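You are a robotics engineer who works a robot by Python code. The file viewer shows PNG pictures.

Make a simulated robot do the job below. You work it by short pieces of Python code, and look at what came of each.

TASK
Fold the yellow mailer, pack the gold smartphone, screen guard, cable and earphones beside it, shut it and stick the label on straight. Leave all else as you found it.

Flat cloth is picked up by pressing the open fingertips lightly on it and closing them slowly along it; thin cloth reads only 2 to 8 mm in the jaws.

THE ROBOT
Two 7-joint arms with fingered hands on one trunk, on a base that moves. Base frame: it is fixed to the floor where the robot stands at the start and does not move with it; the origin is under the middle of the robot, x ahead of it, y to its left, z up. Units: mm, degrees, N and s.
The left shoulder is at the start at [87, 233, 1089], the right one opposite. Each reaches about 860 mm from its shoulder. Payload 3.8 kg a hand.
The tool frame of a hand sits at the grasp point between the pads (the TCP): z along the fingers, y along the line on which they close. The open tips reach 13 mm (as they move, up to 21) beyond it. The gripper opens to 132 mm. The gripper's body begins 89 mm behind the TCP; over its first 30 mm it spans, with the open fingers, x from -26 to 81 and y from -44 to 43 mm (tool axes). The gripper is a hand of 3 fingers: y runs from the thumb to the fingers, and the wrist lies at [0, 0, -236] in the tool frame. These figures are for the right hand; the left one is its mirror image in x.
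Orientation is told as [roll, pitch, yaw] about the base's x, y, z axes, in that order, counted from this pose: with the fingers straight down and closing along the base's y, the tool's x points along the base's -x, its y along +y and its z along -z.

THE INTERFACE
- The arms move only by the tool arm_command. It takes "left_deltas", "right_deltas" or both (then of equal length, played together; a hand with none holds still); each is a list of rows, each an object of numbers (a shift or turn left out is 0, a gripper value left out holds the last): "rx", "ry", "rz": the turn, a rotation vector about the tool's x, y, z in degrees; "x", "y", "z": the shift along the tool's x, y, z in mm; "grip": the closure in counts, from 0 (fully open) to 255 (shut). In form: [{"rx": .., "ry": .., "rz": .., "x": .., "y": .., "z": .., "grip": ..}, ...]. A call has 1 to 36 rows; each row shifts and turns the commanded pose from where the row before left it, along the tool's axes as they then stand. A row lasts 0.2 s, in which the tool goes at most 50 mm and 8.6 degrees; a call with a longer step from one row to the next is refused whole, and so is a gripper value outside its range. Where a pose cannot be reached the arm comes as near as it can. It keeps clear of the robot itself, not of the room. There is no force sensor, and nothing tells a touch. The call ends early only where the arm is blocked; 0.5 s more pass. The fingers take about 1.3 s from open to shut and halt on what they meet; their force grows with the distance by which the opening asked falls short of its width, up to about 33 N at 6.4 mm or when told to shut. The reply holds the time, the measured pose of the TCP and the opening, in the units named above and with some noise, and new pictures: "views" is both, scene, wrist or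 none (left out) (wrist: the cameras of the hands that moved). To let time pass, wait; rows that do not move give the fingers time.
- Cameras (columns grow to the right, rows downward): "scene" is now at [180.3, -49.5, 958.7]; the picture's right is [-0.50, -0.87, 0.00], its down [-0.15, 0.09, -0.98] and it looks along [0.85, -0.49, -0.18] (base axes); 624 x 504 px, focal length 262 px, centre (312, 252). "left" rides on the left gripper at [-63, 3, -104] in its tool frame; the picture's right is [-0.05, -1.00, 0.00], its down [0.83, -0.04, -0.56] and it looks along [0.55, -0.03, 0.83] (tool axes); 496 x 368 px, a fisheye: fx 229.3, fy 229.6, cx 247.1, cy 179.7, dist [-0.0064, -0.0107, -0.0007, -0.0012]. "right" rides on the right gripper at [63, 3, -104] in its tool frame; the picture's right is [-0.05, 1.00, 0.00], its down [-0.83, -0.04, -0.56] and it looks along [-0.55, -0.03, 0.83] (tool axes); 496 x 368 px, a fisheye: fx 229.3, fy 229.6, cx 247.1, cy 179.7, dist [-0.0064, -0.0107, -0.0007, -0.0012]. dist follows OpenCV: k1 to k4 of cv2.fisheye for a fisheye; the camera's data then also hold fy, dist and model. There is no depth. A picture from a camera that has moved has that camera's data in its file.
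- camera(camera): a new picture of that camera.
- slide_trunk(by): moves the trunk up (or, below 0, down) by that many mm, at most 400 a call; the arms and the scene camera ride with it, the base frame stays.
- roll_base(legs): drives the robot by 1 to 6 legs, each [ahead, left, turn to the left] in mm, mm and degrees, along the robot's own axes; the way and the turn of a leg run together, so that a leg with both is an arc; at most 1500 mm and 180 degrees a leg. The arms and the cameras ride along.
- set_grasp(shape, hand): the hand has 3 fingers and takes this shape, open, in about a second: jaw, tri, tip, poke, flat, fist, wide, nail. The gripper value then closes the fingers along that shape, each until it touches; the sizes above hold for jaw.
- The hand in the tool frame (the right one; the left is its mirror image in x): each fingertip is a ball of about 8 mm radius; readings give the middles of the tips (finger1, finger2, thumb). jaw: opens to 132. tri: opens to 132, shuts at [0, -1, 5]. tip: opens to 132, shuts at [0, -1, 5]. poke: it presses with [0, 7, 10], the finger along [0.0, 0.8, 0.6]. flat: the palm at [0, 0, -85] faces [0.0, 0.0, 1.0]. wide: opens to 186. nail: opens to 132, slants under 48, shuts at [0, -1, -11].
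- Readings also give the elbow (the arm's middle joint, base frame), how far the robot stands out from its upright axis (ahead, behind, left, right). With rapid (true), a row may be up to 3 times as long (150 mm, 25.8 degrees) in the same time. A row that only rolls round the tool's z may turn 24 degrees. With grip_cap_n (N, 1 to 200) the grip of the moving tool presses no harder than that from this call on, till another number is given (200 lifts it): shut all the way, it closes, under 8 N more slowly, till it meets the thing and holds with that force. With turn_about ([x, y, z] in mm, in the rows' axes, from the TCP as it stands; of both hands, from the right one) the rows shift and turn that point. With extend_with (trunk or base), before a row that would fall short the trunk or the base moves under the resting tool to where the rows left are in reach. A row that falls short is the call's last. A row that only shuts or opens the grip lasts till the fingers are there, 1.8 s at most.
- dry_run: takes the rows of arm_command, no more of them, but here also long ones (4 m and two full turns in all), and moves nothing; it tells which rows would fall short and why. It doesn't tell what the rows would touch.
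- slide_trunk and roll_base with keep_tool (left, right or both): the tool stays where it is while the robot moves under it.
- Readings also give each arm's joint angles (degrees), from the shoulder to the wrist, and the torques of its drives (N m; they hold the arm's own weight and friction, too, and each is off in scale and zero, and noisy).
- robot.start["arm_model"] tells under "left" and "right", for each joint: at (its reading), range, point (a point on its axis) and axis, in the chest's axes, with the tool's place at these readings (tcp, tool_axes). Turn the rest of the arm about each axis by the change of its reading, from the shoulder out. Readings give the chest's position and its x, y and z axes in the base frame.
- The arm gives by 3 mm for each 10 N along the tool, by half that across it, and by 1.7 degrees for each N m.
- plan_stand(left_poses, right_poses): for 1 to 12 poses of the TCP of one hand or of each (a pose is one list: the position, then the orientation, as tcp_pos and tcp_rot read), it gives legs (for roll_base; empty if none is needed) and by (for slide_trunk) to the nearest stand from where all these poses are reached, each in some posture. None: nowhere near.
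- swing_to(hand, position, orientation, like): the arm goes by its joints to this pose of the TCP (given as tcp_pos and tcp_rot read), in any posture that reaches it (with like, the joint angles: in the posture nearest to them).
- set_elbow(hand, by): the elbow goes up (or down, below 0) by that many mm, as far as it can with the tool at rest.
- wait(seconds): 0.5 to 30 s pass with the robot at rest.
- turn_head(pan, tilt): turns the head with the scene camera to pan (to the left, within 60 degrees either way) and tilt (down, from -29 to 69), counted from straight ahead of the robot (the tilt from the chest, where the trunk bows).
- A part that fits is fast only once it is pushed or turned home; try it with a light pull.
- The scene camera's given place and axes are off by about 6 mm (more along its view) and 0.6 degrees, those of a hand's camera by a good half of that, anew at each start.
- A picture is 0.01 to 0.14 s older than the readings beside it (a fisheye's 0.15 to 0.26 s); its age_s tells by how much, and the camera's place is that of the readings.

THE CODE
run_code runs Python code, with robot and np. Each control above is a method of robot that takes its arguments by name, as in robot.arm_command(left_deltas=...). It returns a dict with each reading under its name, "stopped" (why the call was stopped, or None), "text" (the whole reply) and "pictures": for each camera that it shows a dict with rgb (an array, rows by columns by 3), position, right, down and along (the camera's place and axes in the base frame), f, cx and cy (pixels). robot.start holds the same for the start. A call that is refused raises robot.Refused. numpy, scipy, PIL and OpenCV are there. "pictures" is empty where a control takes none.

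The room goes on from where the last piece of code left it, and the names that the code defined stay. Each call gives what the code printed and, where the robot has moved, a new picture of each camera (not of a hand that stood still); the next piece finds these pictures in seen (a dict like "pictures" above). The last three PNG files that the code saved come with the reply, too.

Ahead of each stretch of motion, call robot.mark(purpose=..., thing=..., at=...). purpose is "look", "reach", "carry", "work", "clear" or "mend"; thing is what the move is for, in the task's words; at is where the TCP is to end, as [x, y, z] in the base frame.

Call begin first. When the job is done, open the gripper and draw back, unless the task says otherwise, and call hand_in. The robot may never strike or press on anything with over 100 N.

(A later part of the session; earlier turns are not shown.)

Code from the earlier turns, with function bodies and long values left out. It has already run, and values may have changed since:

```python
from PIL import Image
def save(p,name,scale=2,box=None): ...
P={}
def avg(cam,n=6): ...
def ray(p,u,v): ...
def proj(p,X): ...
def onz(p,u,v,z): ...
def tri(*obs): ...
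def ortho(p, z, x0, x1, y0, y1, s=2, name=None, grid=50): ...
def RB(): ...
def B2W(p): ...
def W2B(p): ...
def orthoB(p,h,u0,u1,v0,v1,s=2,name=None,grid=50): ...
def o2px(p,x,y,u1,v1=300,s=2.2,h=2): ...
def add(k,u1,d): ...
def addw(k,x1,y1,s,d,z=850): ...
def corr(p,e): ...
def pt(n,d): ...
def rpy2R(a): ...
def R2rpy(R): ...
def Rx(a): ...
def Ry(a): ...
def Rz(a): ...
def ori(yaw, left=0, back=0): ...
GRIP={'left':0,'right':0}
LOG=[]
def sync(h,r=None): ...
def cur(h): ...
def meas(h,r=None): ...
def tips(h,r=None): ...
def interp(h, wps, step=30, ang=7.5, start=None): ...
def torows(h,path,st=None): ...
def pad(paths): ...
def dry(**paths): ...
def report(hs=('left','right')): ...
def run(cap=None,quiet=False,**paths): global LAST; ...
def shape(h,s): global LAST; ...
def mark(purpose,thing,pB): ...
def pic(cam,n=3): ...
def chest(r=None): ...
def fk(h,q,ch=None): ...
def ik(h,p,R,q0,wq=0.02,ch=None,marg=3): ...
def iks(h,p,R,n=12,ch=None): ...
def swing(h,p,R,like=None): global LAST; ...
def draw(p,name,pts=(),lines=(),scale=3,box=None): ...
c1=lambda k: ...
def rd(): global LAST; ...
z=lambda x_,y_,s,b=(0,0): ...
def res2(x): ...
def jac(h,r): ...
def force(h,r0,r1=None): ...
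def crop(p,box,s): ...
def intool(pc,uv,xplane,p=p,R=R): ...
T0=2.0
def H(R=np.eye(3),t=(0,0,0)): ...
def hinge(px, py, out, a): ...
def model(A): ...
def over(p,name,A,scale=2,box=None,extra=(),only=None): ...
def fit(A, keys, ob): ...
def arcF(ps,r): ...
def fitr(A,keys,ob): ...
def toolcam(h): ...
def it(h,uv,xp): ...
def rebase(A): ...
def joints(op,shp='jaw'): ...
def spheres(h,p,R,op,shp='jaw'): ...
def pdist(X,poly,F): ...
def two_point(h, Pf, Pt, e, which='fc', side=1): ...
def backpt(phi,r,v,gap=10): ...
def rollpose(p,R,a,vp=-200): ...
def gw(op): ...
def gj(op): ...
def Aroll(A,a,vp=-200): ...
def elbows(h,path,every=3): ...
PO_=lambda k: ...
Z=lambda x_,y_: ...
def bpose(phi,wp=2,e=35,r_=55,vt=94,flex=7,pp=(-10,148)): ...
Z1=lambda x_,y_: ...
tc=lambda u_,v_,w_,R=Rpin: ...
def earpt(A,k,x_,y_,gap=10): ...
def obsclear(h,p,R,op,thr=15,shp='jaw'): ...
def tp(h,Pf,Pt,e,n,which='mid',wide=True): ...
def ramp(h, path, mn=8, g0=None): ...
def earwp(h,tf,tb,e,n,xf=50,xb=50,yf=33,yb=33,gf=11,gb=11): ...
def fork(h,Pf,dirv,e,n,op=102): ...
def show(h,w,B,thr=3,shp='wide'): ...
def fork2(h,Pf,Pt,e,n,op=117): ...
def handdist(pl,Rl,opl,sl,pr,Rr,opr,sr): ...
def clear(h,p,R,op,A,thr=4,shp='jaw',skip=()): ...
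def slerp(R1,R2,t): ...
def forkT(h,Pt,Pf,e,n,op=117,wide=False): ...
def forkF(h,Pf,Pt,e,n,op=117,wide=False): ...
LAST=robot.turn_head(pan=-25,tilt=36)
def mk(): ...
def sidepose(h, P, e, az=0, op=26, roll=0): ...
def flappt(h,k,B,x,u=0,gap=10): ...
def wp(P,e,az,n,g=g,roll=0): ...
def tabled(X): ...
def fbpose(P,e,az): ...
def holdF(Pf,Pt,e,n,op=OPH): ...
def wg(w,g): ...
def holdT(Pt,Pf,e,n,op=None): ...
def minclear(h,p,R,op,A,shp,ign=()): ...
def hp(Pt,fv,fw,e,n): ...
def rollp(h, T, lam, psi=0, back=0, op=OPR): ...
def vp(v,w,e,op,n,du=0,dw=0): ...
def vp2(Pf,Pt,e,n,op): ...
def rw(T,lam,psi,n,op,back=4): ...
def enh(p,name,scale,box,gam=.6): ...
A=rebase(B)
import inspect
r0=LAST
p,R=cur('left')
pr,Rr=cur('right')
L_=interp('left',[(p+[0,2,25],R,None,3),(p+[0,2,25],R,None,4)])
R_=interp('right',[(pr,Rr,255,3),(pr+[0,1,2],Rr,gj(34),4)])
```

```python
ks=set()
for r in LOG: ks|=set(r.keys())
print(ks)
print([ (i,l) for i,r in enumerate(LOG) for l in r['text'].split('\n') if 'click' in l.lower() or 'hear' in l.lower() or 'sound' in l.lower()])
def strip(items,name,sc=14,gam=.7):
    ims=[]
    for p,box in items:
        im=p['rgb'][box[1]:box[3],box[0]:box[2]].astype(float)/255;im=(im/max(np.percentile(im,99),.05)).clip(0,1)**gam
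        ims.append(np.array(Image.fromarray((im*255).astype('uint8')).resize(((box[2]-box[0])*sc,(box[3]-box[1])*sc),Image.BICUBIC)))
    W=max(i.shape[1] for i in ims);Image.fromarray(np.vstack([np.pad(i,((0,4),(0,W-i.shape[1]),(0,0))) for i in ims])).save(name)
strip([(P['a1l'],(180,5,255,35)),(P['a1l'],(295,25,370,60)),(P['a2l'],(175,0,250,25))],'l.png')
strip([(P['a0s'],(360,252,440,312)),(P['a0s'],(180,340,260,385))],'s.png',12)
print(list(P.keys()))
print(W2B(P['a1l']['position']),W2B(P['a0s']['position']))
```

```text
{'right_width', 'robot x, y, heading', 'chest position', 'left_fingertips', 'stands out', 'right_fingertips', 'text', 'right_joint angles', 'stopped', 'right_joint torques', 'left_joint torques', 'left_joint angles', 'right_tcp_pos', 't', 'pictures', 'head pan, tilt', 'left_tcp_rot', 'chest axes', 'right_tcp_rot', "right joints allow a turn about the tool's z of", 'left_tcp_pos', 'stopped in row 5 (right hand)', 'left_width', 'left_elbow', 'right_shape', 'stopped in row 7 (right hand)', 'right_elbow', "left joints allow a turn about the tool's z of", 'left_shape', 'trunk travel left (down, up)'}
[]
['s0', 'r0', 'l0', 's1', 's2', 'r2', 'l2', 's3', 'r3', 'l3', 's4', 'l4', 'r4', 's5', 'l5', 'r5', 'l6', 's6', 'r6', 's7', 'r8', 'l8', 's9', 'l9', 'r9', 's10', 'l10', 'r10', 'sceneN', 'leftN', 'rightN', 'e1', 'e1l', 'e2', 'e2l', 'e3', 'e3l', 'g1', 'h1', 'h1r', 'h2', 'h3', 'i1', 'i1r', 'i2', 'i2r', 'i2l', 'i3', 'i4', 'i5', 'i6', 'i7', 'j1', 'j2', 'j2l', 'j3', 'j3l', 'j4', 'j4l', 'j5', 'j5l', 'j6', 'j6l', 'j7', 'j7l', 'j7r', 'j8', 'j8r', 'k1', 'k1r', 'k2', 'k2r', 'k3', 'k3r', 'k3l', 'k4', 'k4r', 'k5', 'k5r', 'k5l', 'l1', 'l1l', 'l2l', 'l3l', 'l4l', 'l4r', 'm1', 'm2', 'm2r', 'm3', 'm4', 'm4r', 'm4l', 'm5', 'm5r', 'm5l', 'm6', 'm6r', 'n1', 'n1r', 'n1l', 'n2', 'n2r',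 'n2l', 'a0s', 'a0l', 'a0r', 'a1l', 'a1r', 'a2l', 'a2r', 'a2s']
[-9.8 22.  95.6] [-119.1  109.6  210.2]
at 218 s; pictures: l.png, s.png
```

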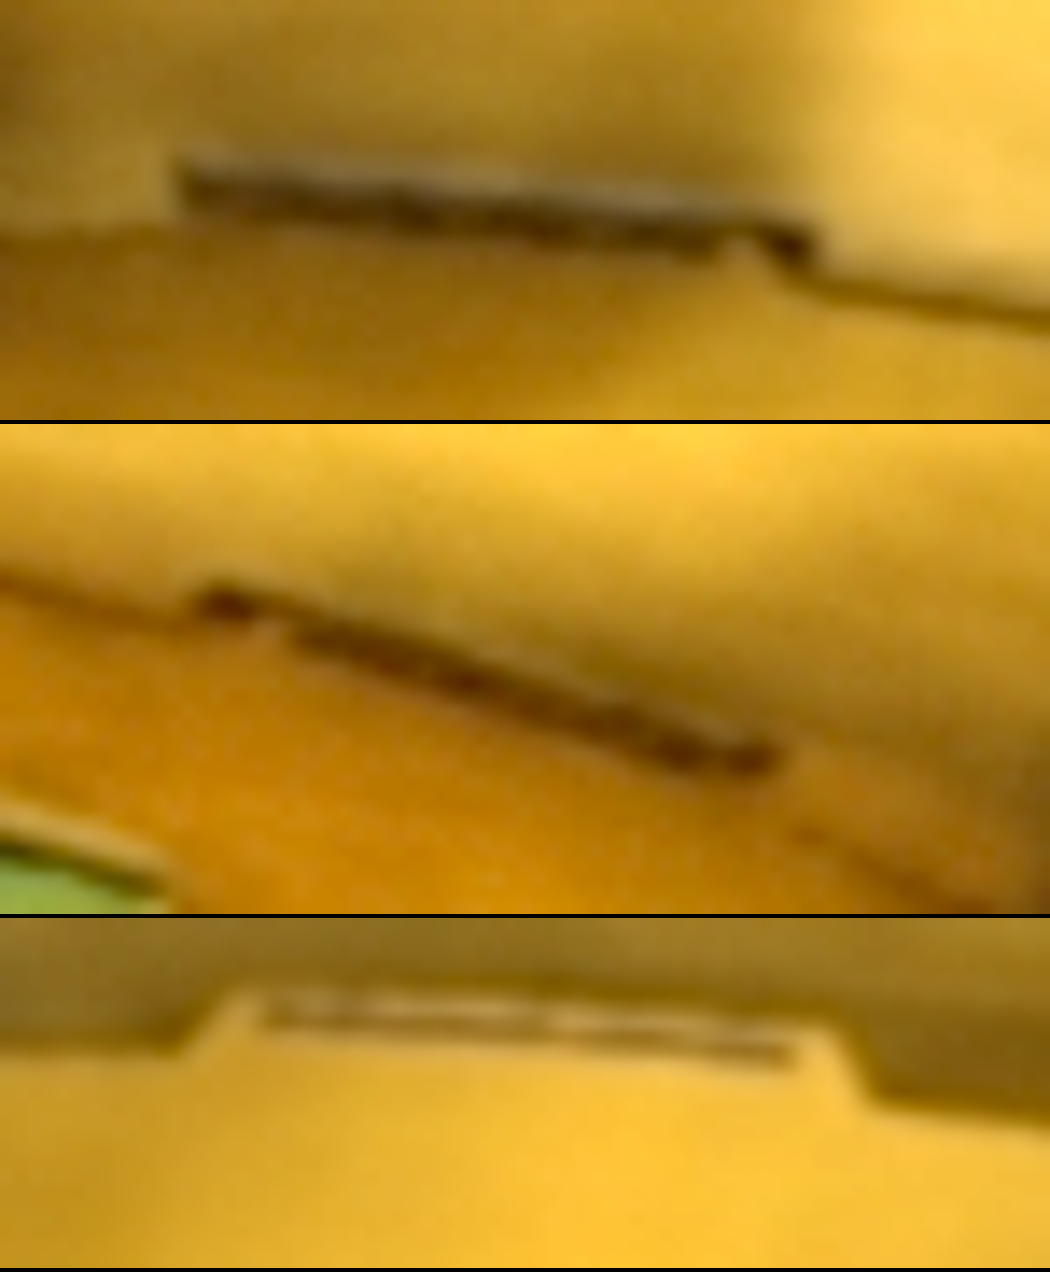

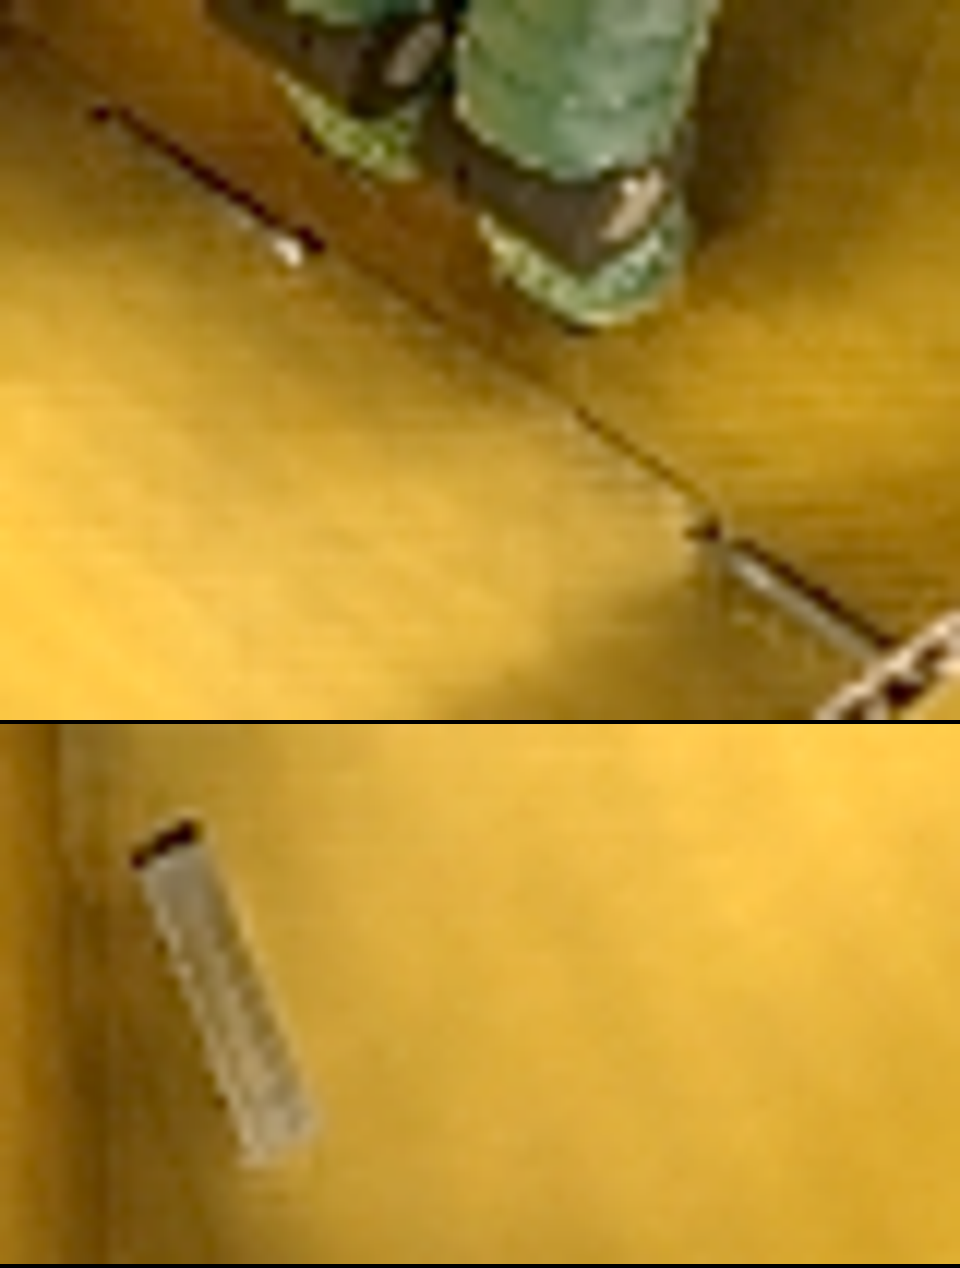

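```python
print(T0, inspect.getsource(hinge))
for k,p in P.items():
    if isinstance(p,dict) and 'position' in p and p.get('model')=='fisheye': print(k,W2B(p['position']).round(),end='; ')
ims=[]
for k in ['a0s','a2s']:
    im=orthoB(P[k],2,-75,80,95,140,s=8,grid=10).astype(float)/255
    ims.append((((im/np.percentile(im,99)).clip(0,1))**.8*255).astype('uint8'))
Image.fromarray(np.hstack(ims)).save('s.png')
enh(P['a1r'],'r.png',8,(220,0,400,110))
enh(P['a1l'],'l.png',10,(110,80,200,150))
```

```text
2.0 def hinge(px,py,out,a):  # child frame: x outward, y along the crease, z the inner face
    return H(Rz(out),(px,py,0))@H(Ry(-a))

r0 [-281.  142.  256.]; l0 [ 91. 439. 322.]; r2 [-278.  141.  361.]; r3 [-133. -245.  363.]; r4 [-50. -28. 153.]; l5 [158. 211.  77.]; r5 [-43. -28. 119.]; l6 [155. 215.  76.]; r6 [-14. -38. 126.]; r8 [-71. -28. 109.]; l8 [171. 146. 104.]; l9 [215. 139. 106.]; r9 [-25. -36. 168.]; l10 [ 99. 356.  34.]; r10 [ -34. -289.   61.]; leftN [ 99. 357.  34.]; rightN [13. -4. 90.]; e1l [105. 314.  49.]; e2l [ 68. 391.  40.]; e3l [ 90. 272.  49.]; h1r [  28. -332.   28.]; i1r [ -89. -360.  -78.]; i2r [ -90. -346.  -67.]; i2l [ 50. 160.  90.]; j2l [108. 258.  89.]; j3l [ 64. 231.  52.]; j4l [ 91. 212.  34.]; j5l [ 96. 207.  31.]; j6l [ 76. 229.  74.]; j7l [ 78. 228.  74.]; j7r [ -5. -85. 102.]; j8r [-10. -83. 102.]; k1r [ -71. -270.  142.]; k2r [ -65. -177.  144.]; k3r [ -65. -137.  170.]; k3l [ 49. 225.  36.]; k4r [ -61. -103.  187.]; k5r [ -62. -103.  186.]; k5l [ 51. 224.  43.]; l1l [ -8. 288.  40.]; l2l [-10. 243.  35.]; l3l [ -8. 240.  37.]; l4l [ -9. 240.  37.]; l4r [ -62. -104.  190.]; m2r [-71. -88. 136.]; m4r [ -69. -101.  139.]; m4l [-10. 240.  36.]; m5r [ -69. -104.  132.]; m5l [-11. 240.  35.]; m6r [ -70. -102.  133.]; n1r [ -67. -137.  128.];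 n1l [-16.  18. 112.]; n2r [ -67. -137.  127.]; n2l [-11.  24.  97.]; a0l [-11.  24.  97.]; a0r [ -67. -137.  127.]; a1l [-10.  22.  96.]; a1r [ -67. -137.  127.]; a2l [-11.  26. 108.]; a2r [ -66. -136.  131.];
at 218 s; pictures: s.png, r.png, l.png
```

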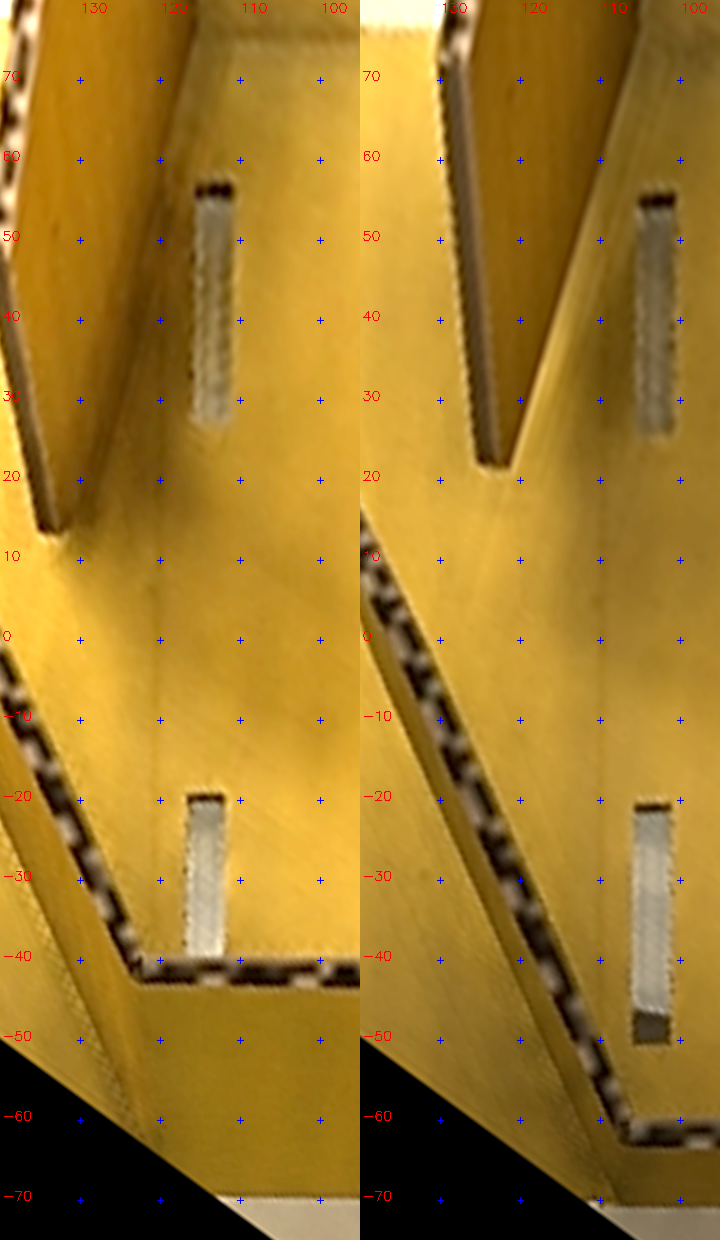

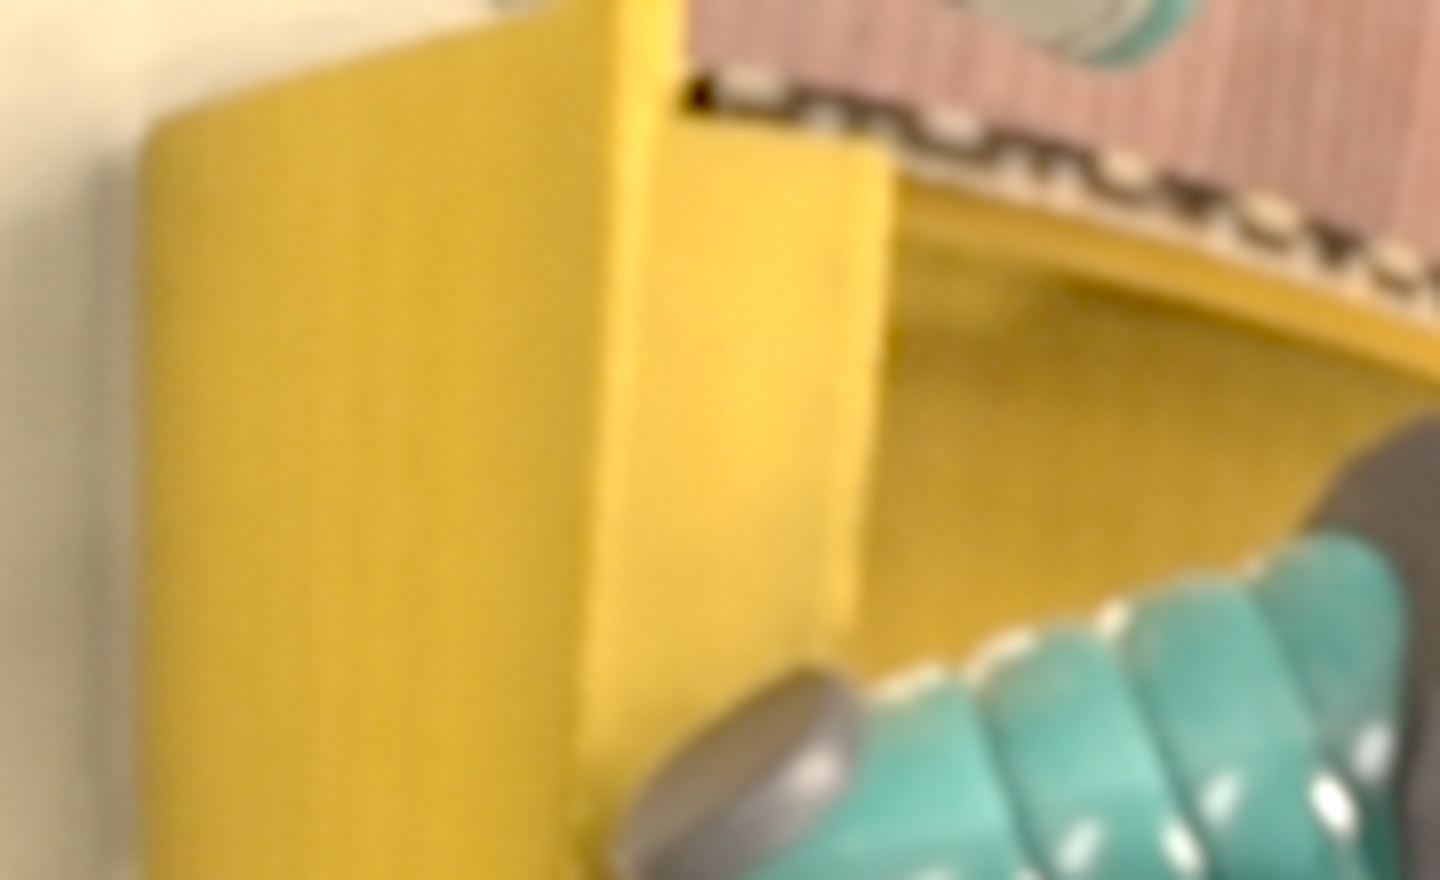

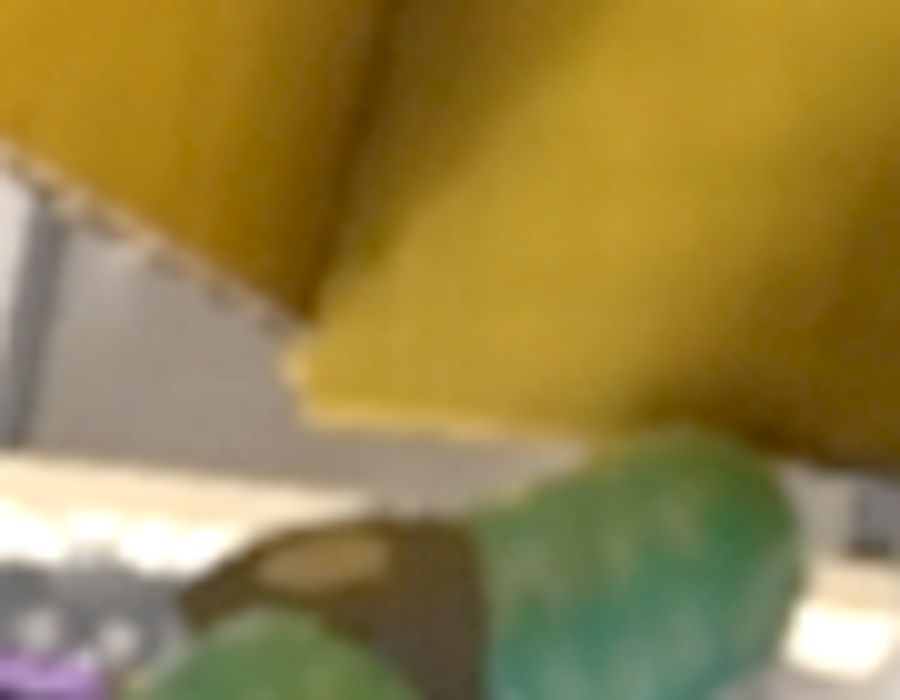

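```python
import linecache
S=P['a2s'];Ll=P['a2l'];Rr_=P['a2r']
save(S,'s.png',2);enh(Ll,'l.png',3,(0,0,496,368));enh(Rr_,'r.png',4,(120,0,496,330))
print(A)
```

```text
{'u': 0, 'v': 0, 'th': 0, 'w': 0, 'roll': 0, 'pitch': 0, 'f': 85, 'b': 85, 'lid': -2, 'tuck': 0, 'efL': np.float64(64.81478632409384), 'efR': 90, 'ebL': np.float64(75.65242923672146), 'ebR': 88, 'oL': 0, 'oR': 89, 'sL': 0, 'sR': 75, 'iL': 0, 'iR': 104, 'dL': np.float64(2.9112307132495956), 'dR': np.float64(-0.1800402664139274)}
at 218 s; pictures: s.png, l.png, r.png
```

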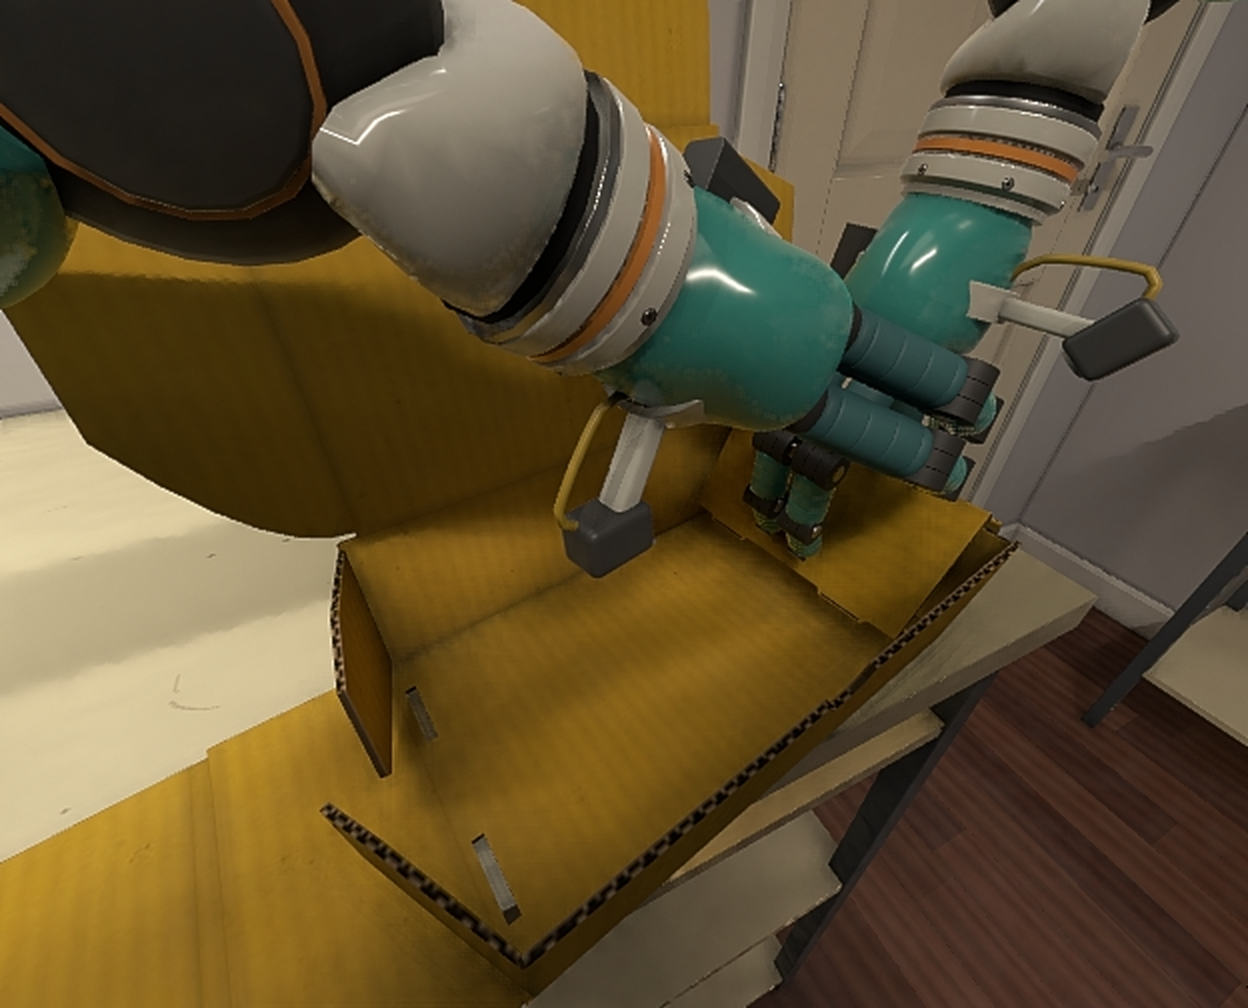

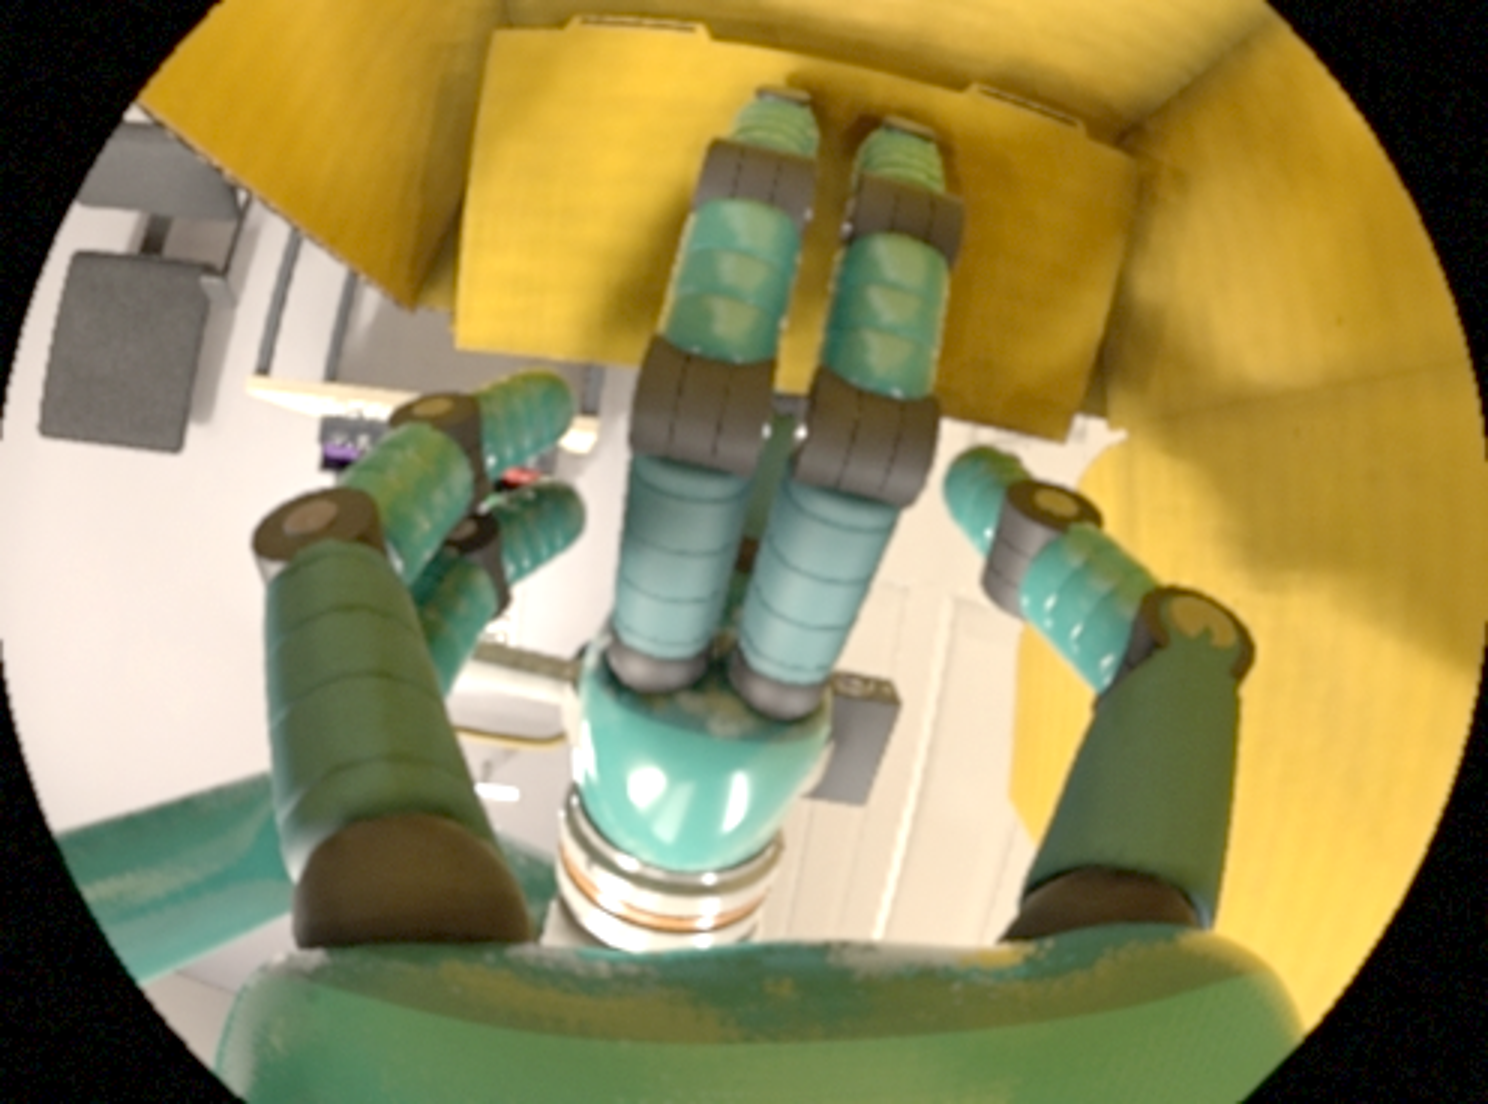

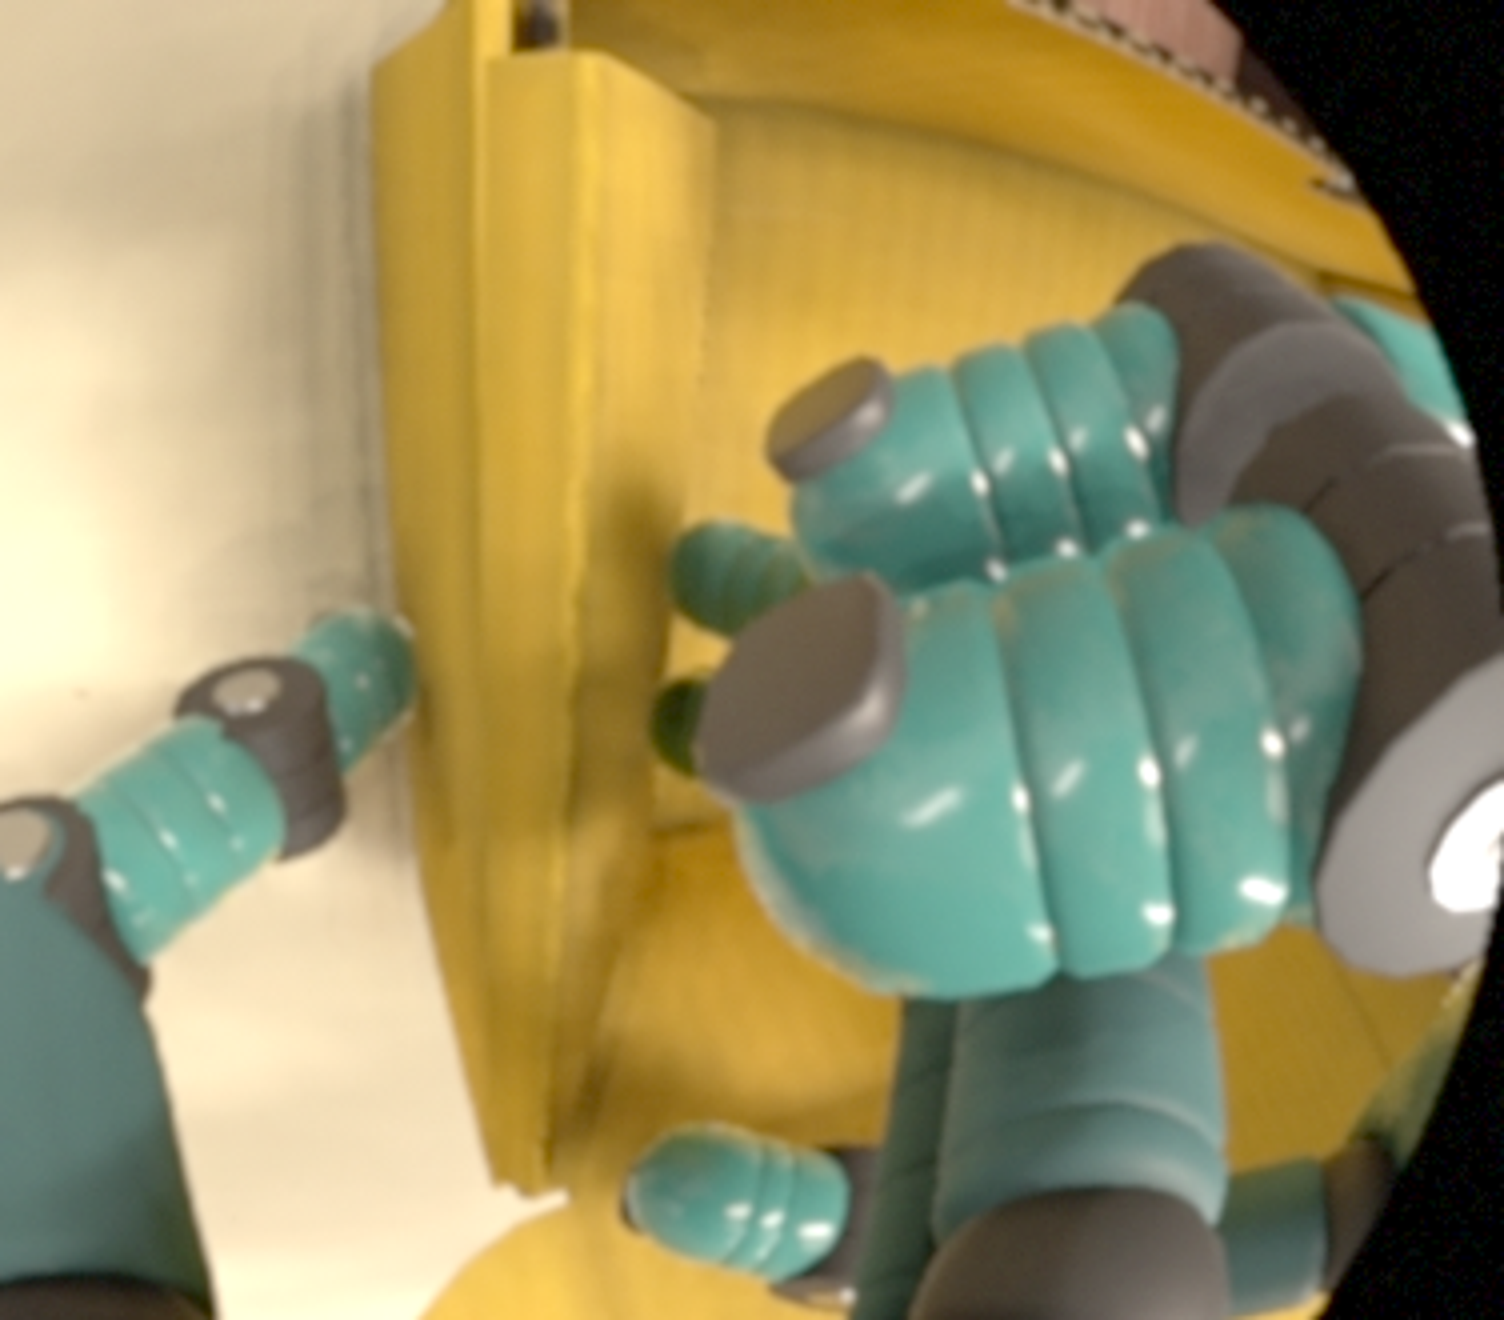

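```python
a=np.array
ob=[(S,'base',(-24,108.9),a([478,838])/2),(S,'base',(52,108.9),a([412,689])/2),(S,'base',(-52,108.9),a([513,918])/2),(S,'f',(69.7,-113.3),a([528,960])/2),(S,'oL',(70.5,-72),a([207,748])/2),(S,'f',(69.7,113.3),a([1015,543])/2),(S,'b',(69.7,113.3),a([343,541])/2),
(S,'iR',(66.7,-24),a([818,591])/2),(S,'iR',(0,-68.5),a([990,513])/2),
(Ll,'iR',(66.7,-66.4),a([494,30])/3),(Ll,'iR',(66.7,66.4),a([1140,160])/3),(Ll,'iR',(66.7,-24),a([712,40])/3),(Ll,'iR',(66.7,24),a([965,92])/3),(Ll,'iR',(0,-68.5),a([457,345])/3),(Ll,'iR',(0,68.5),a([1065,440])/3),
(Rr_,'iR',(0,-68.5),a([120,0])+a([578,55])/4),(Rr_,'iR',(66.7,-66.4),a([120,0])+a([712,120])/4),(Rr_,'sR',(0,-69),a([120,0])+a([500,62])/4)]
B=fit(dict(A,f=82,b=84,sR=60,iR=90),['u','v','th','f','b','oR','sR','iR'],ob)
m=model(B)[0];print(m['iR'].round(1),m['sR'].round(1))
over(S,'s.png',B,2)
```

```text
{'u': 1.1, 'v': -6.4, 'th': -0.6, 'f': 81.1, 'b': 81.0, 'oR': 88.6, 'sR': 57.9, 'iR': 92.6} res [ 0.9  0.3  0.2  0.1  0.9 -1.1 -4.4  0.1  0.9  1.4  2.5 -0.3 -2.3  0.4  0.2 -1.8 -1.   1.9 -3.8  1.6 -7.1 -0.6 -6.2  1.5 -8.9  0.6 -2.8 -1.9 -6.7 -2.2  9.7
  8.7  0.5  3.  -1.1  4.6]
[[ -68.6 -116.6   76.6]
 [ -66.1  -82.4   19.4]
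 [ -51.7  -82.5   19.4]
 [ -49.7  -81.    16.8]
 [ -25.7  -81.3   16.8]
 [ -23.7  -82.8   19.4]
 [  24.3  -83.3   19.4]
 [  26.3  -81.8   16.8]
 [  50.3  -82.1   16.8]
 [  52.3  -83.6   19.4]
 [  66.7  -83.8   19.4]
 [  68.4 -118.    76.6]
 [ -68.6 -116.6   76.6]] [[ -69.1 -122.8   72.5]
 [ -69.1 -116.6   76.6]
 [  68.9 -118.    76.6]
 [  68.9 -124.3   72.5]
 [ -69.1 -122.8   72.5]]
at 218 s; pictures: s.png
```

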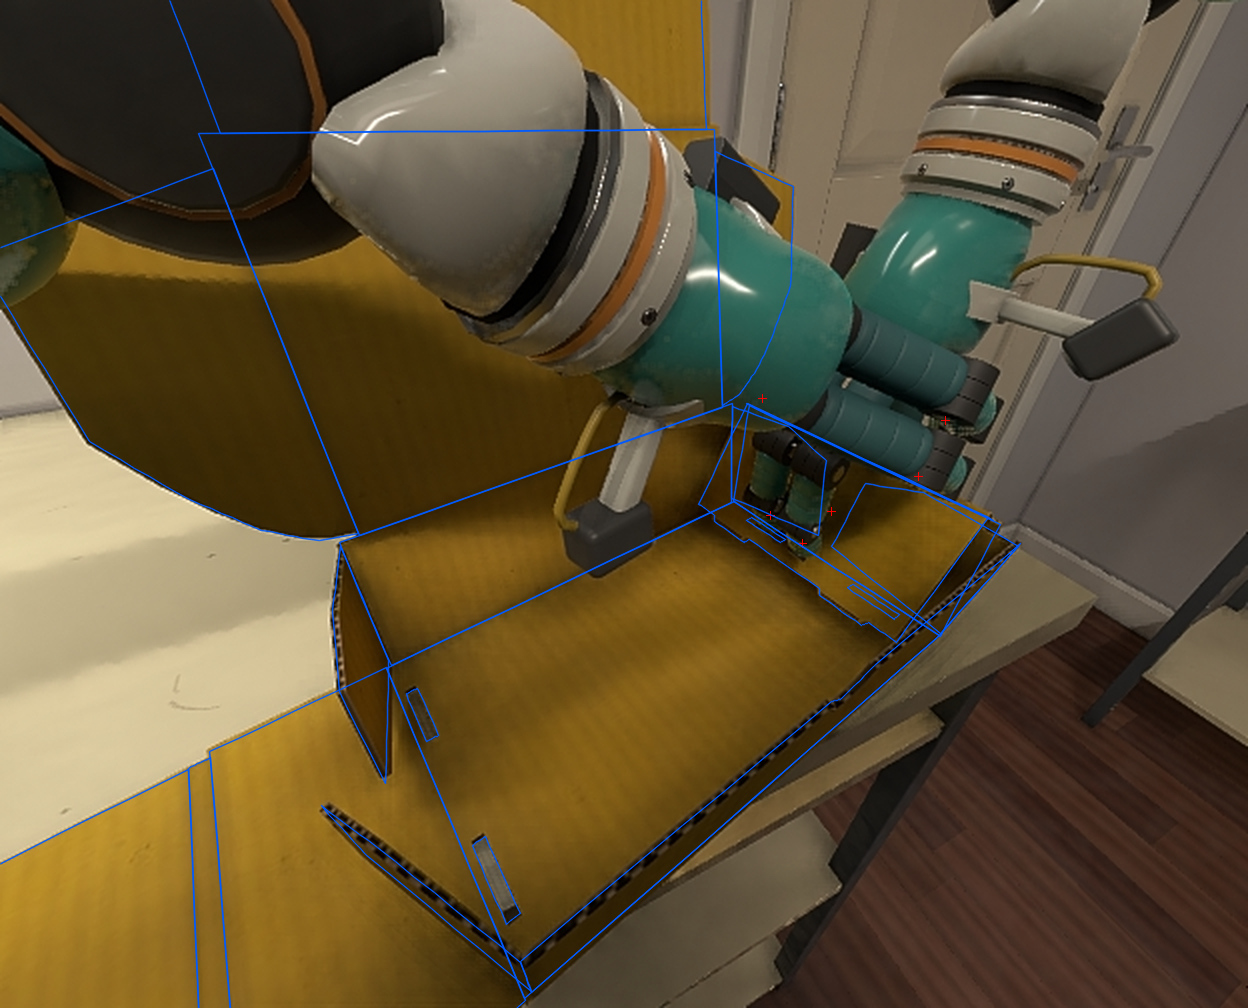

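```python
for k,p in P.items():
    if isinstance(p,dict) and 'position' in p and p.get('model')!='fisheye':
        uv=proj(p,B2W([[0,263,2],[60,263,2],[-60,263,2],[0,115,2]]))
        print(k,W2B(p['position']).round(),uv.round().tolist())
```

```text
s0 [-233.  487.  109.] [[291.0, 290.0], [262.0, 281.0], [328.0, 301.0], [354.0, 269.0]]
s1 [-199.  563.  101.] [[691.0, 309.0], [611.0, 282.0], [832.0, 358.0], [884.0, 311.0]]
s2 [-185.  559.  242.] [[648.0, 459.0], [582.0, 404.0], [756.0, 550.0], [821.0, 463.0]]
l2 [-119.  110.  210.] [[-90.0, 596.0], [-51.0, 469.0], [-164.0, 835.0], [213.0, 403.0]]
s3 [-101.  149.  207.] [[122.0, 426.0], [148.0, 350.0], [78.0, 554.0], [328.0, 384.0]]
l3 [-119.  109.  210.] [[-91.0, 597.0], [-52.0, 470.0], [-165.0, 837.0], [213.0, 404.0]]
s4 [-102.  143.  205.] [[115.0, 424.0], [143.0, 349.0], [68.0, 554.0], [323.0, 383.0]]
l4 [-119.  110.  210.] [[-91.0, 597.0], [-52.0, 470.0], [-165.0, 838.0], [213.0, 404.0]]
s5 [-101.  143.  205.] [[115.0, 424.0], [143.0, 349.0], [67.0, 554.0], [323.0, 383.0]]
s6 [-102.  145.  208.] [[119.0, 427.0], [145.0, 351.0], [74.0, 555.0], [325.0, 385.0]]
s7 [-101.  145.  208.] [[119.0, 427.0], [145.0, 352.0], [74.0, 556.0], [325.0, 386.0]]
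s9 [-102.  146.  209.] [[120.0, 427.0], [146.0, 352.0], [75.0, 555.0], [325.0, 385.0]]
s10 [-102.  145.  209.] [[120.0, 427.0], [146.0, 352.0], [76.0, 554.0], [325.0, 385.0]]
sceneN [-103.  145.  209.] [[120.0, 427.0], [146.0, 352.0], [76.0, 554.0], [325.0, 385.0]]
e1 [-102.  146.  209.] [[120.0, 427.0], [146.0, 352.0], [76.0, 554.0], [325.0, 385.0]]
e2 [-102.  145.  209.] [[120.0, 427.0], [146.0, 352.0], [76.0, 554.0], [325.0, 385.0]]
e3 [-102.  145.  209.] [[120.0, 427.0], [146.0, 352.0], [76.0, 554.0], [325.0, 385.0]]
g1 [-103.  146.  208.] [[120.0, 426.0], [146.0, 351.0], [75.0, 553.0], [325.0, 384.0]]
h1 [-119.  110.  209.] [[-91.0, 595.0], [-52.0, 469.0], [-165.0, 836.0], [213.0, 403.0]]
h2 [-119.  110.  208.] [[-93.0, 595.0], [-53.0, 468.0], [-169.0, 837.0], [213.0, 402.0]]
h3 [-120.  110.  209.] [[-91.0, 594.0], [-52.0, 468.0], [-166.0, 834.0], [213.0, 402.0]]
i1 [-120.  110.  209.] [[-91.0, 594.0], [-52.0, 468.0], [-166.0, 834.0], [213.0, 402.0]]
i2 [-119.  109.  209.] [[-94.0, 599.0], [-54.0, 471.0], [-171.0, 842.0], [212.0, 404.0]]
i3 [-120.  110.  209.] [[-91.0, 595.0], [-51.0, 469.0], [-165.0, 835.0], [213.0, 403.0]]
i4 [-120.  110.  209.] [[-90.0, 595.0], [-51.0, 469.0], [-165.0, 834.0], [213.0, 403.0]]
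i5 [-120.  110.  210.] [[-89.0, 593.0], [-50.0, 468.0], [-162.0, 831.0], [213.0, 402.0]]
i6 [-120.  110.  209.] [[-90.0, 595.0], [-51.0, 469.0], [-165.0, 835.0], [213.0, 403.0]]
i7 [-121.  111.  208.] [[-89.0, 590.0], [-50.0, 465.0], [-162.0, 825.0], [213.0, 400.0]]
j1 [-121.  110.  208.] [[-92.0, 592.0], [-53.0, 466.0], [-168.0, 831.0], [212.0, 401.0]]
j2 [-121.  110.  208.] [[-91.0, 593.0], [-52.0, 467.0], [-166.0, 831.0], [212.0, 401.0]]
j3 [-120.  110.  208.] [[-93.0, 594.0], [-53.0, 468.0], [-169.0, 835.0], [212.0, 402.0]]
j4 [-120.  110.  208.] [[-92.0, 593.0], [-52.0, 467.0], [-167.0, 834.0], [213.0, 402.0]]
j5 [-120.  110.  208.] [[-92.0, 593.0], [-53.0, 467.0], [-168.0, 834.0], [212.0, 401.0]]
j6 [-120.  110.  208.] [[-92.0, 594.0], [-52.0, 468.0], [-167.0, 835.0], [213.0, 402.0]]
j7 [-121.  110.  208.] [[-91.0, 592.0], [-51.0, 466.0], [-165.0, 830.0], [213.0, 401.0]]
j8 [-122.  111.  209.] [[-88.0, 589.0], [-49.0, 465.0], [-160.0, 823.0], [213.0, 400.0]]
k1 [-119.  110.  206.] [[-95.0, 595.0], [-55.0, 467.0], [-173.0, 839.0], [212.0, 401.0]]
k2 [-119.  110.  206.] [[-96.0, 595.0], [-55.0, 468.0], [-174.0, 840.0], [212.0, 401.0]]
k3 [-120.  110.  207.] [[-95.0, 594.0], [-55.0, 467.0], [-173.0, 838.0], [212.0, 401.0]]
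k4 [-119.  110.  207.] [[-94.0, 595.0], [-54.0, 468.0], [-171.0, 838.0], [212.0, 402.0]]
k5 [-119.  110.  209.] [[-93.0, 596.0], [-53.0, 469.0], [-169.0, 839.0], [212.0, 403.0]]
l1 [-119.  110.  209.] [[-89.0, 595.0], [-51.0, 469.0], [-163.0, 834.0], [213.0, 403.0]]
m1 [-119.  110.  210.] [[-91.0, 597.0], [-52.0, 470.0], [-165.0, 838.0], [213.0, 404.0]]
m2 [-119.  109.  210.] [[-91.0, 597.0], [-52.0, 470.0], [-166.0, 839.0], [213.0, 404.0]]
m3 [-119.  109.  209.] [[-93.0, 597.0], [-53.0, 470.0], [-169.0, 840.0], [212.0, 404.0]]
m4 [-119.  109.  209.] [[-93.0, 597.0], [-53.0, 470.0], [-169.0, 841.0], [212.0, 404.0]]
m5 [-120.  110.  209.] [[-90.0, 594.0], [-51.0, 469.0], [-165.0, 833.0], [212.0, 403.0]]
m6 [-119.  109.  209.] [[-93.0, 597.0], [-53.0, 470.0], [-169.0, 840.0], [212.0, 403.0]]
n1 [-119.  109.  209.] [[-92.0, 597.0], [-53.0, 470.0], [-168.0, 840.0], [213.0, 404.0]]
n2 [-119.  110.  210.] [[-90.0, 597.0], [-51.0, 470.0], [-164.0, 837.0], [213.0, 404.0]]
a0s [-119.  110.  210.] [[-90.0, 597.0], [-51.0, 470.0], [-164.0, 837.0], [213.0, 404.0]]
a2s [-119.  109.  210.] [[-91.0, 598.0], [-52.0, 471.0], [-166.0, 839.0], [213.0, 404.0]]
at 218 s; pictures: none, as the robot has not moved
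```

```python
ims=[]
for k in ['s3','g1']:
    im=orthoB(P[k],2,-40,130,110,330,s=5,grid=0).astype(float)/255
    g=im.sum(2);from scipy.ndimage import gaussian_filter as gf
    ims.append((((im/np.percentile(im,99)).clip(0,1))*255).astype('uint8'))
    Image.fromarray(ims[-1]).save(k+'.png')
```

```text
at 218 s; pictures: s3.png, g1.png
```

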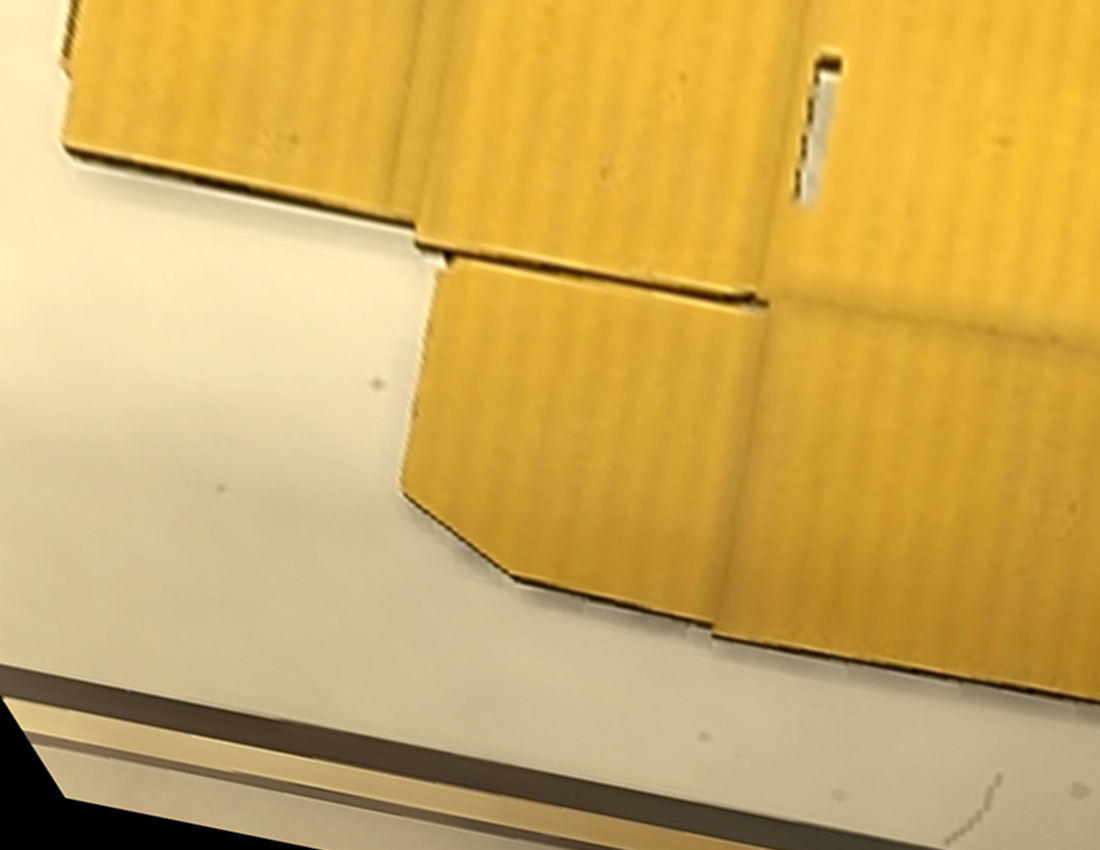

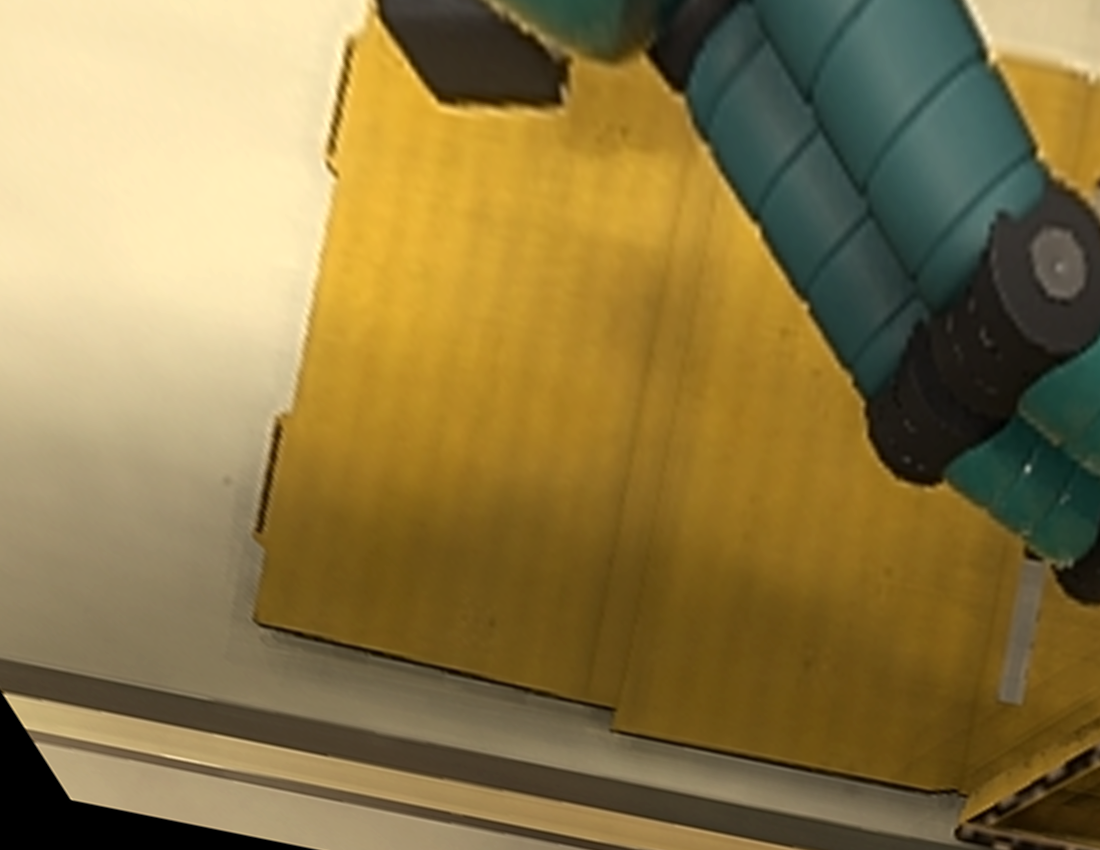

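```python
pl,Rl=cur('left');pr,Rr=cur('right');r0=LAST
pm,Rm=meas('right');pml,Rml=meas('left')
print(handdist(pml+[0,-13,-9],Rml,69,'wide',pm+[0,-10,-2],Rm,11,'jaw'),handdist(pml+[0,-7,0],Rml,69,'wide',pm+[0,-5,-1],Rm,22,'jaw'))
R_=[(pr+[0,-3.5,-1],Rr,gj(26)),(pr+[0,-7,-2],Rr,gj(19)),(pr+[0,-10,-2],Rr,gj(12.5))]+[(pr+[0,-10,-2],Rr,gj(12.5))]*5
L_=[(pl+[0,-4,0],Rl,GRIP['left']),(pl+[0,-9,0],Rl,GRIP['left']),(pl+[0,-13,-1],Rl,GRIP['left']),(pl+[0,-13,-3],Rl,GRIP['left']),(pl+[0,-13,-8],Rl,GRIP['left']),(pl+[0,-13,-14],Rl,GRIP['left']),(pl+[0,-13,-19],Rl,GRIP['left']),(pl+[0,-13,-19],Rl,GRIP['left'])]
mark('mend','right inner wall of the yellow mailer',pm+[0,-10,-2])
run(left=L_,right=R_,cap=200);print(force('left',r0).round(1),LAST['right_fingertips'])
P['a3l']=pic('left');P['a3r']=pic('right');P['a3s']=pic('scene')
enh(P['a3l'],'l.png',5,(130,0,400,170));enh(P['a3s'],'s.png',8,(350,220,500,330));enh(P['a3r'],'r.png',4,(120,0,496,330))
```

```text
(15, 'fbL0', 'fcL2') (13, 'fbL0', 'fcL2')
left at [   1.8 -112.2   82.5] err [-3.1  0.5  0.6] rot [ 0.2 -1.1 -0. ] w 68.9 q [  67   20  -70  104 -136   40  119] 
   tips [[-42.3, -111.7, 73.3], [-39.1, -124.8, 94.1], [45.4, -113.0, 76.1]]
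right at [   2.8 -119.5   34.6] err [-4.7  1.  -7.4] rot [-1.1 -0.3 -0. ] w 27.8 q [ 62  82 -67 123 -90  64 130] 
   tips [[-10.4, -99.0, 34.4], [13.4, -99.4, 36.2], [3.6, -136.7, 27.9]]
[0.1 4.4 4. ] [[12.5, 20.5, 4.4], [-11.4, 19.3, 4.0], [0.3, -18.3, 2.4]]
at 220 s; pictures: scene, right, left, l.png, s.png, r.png
```

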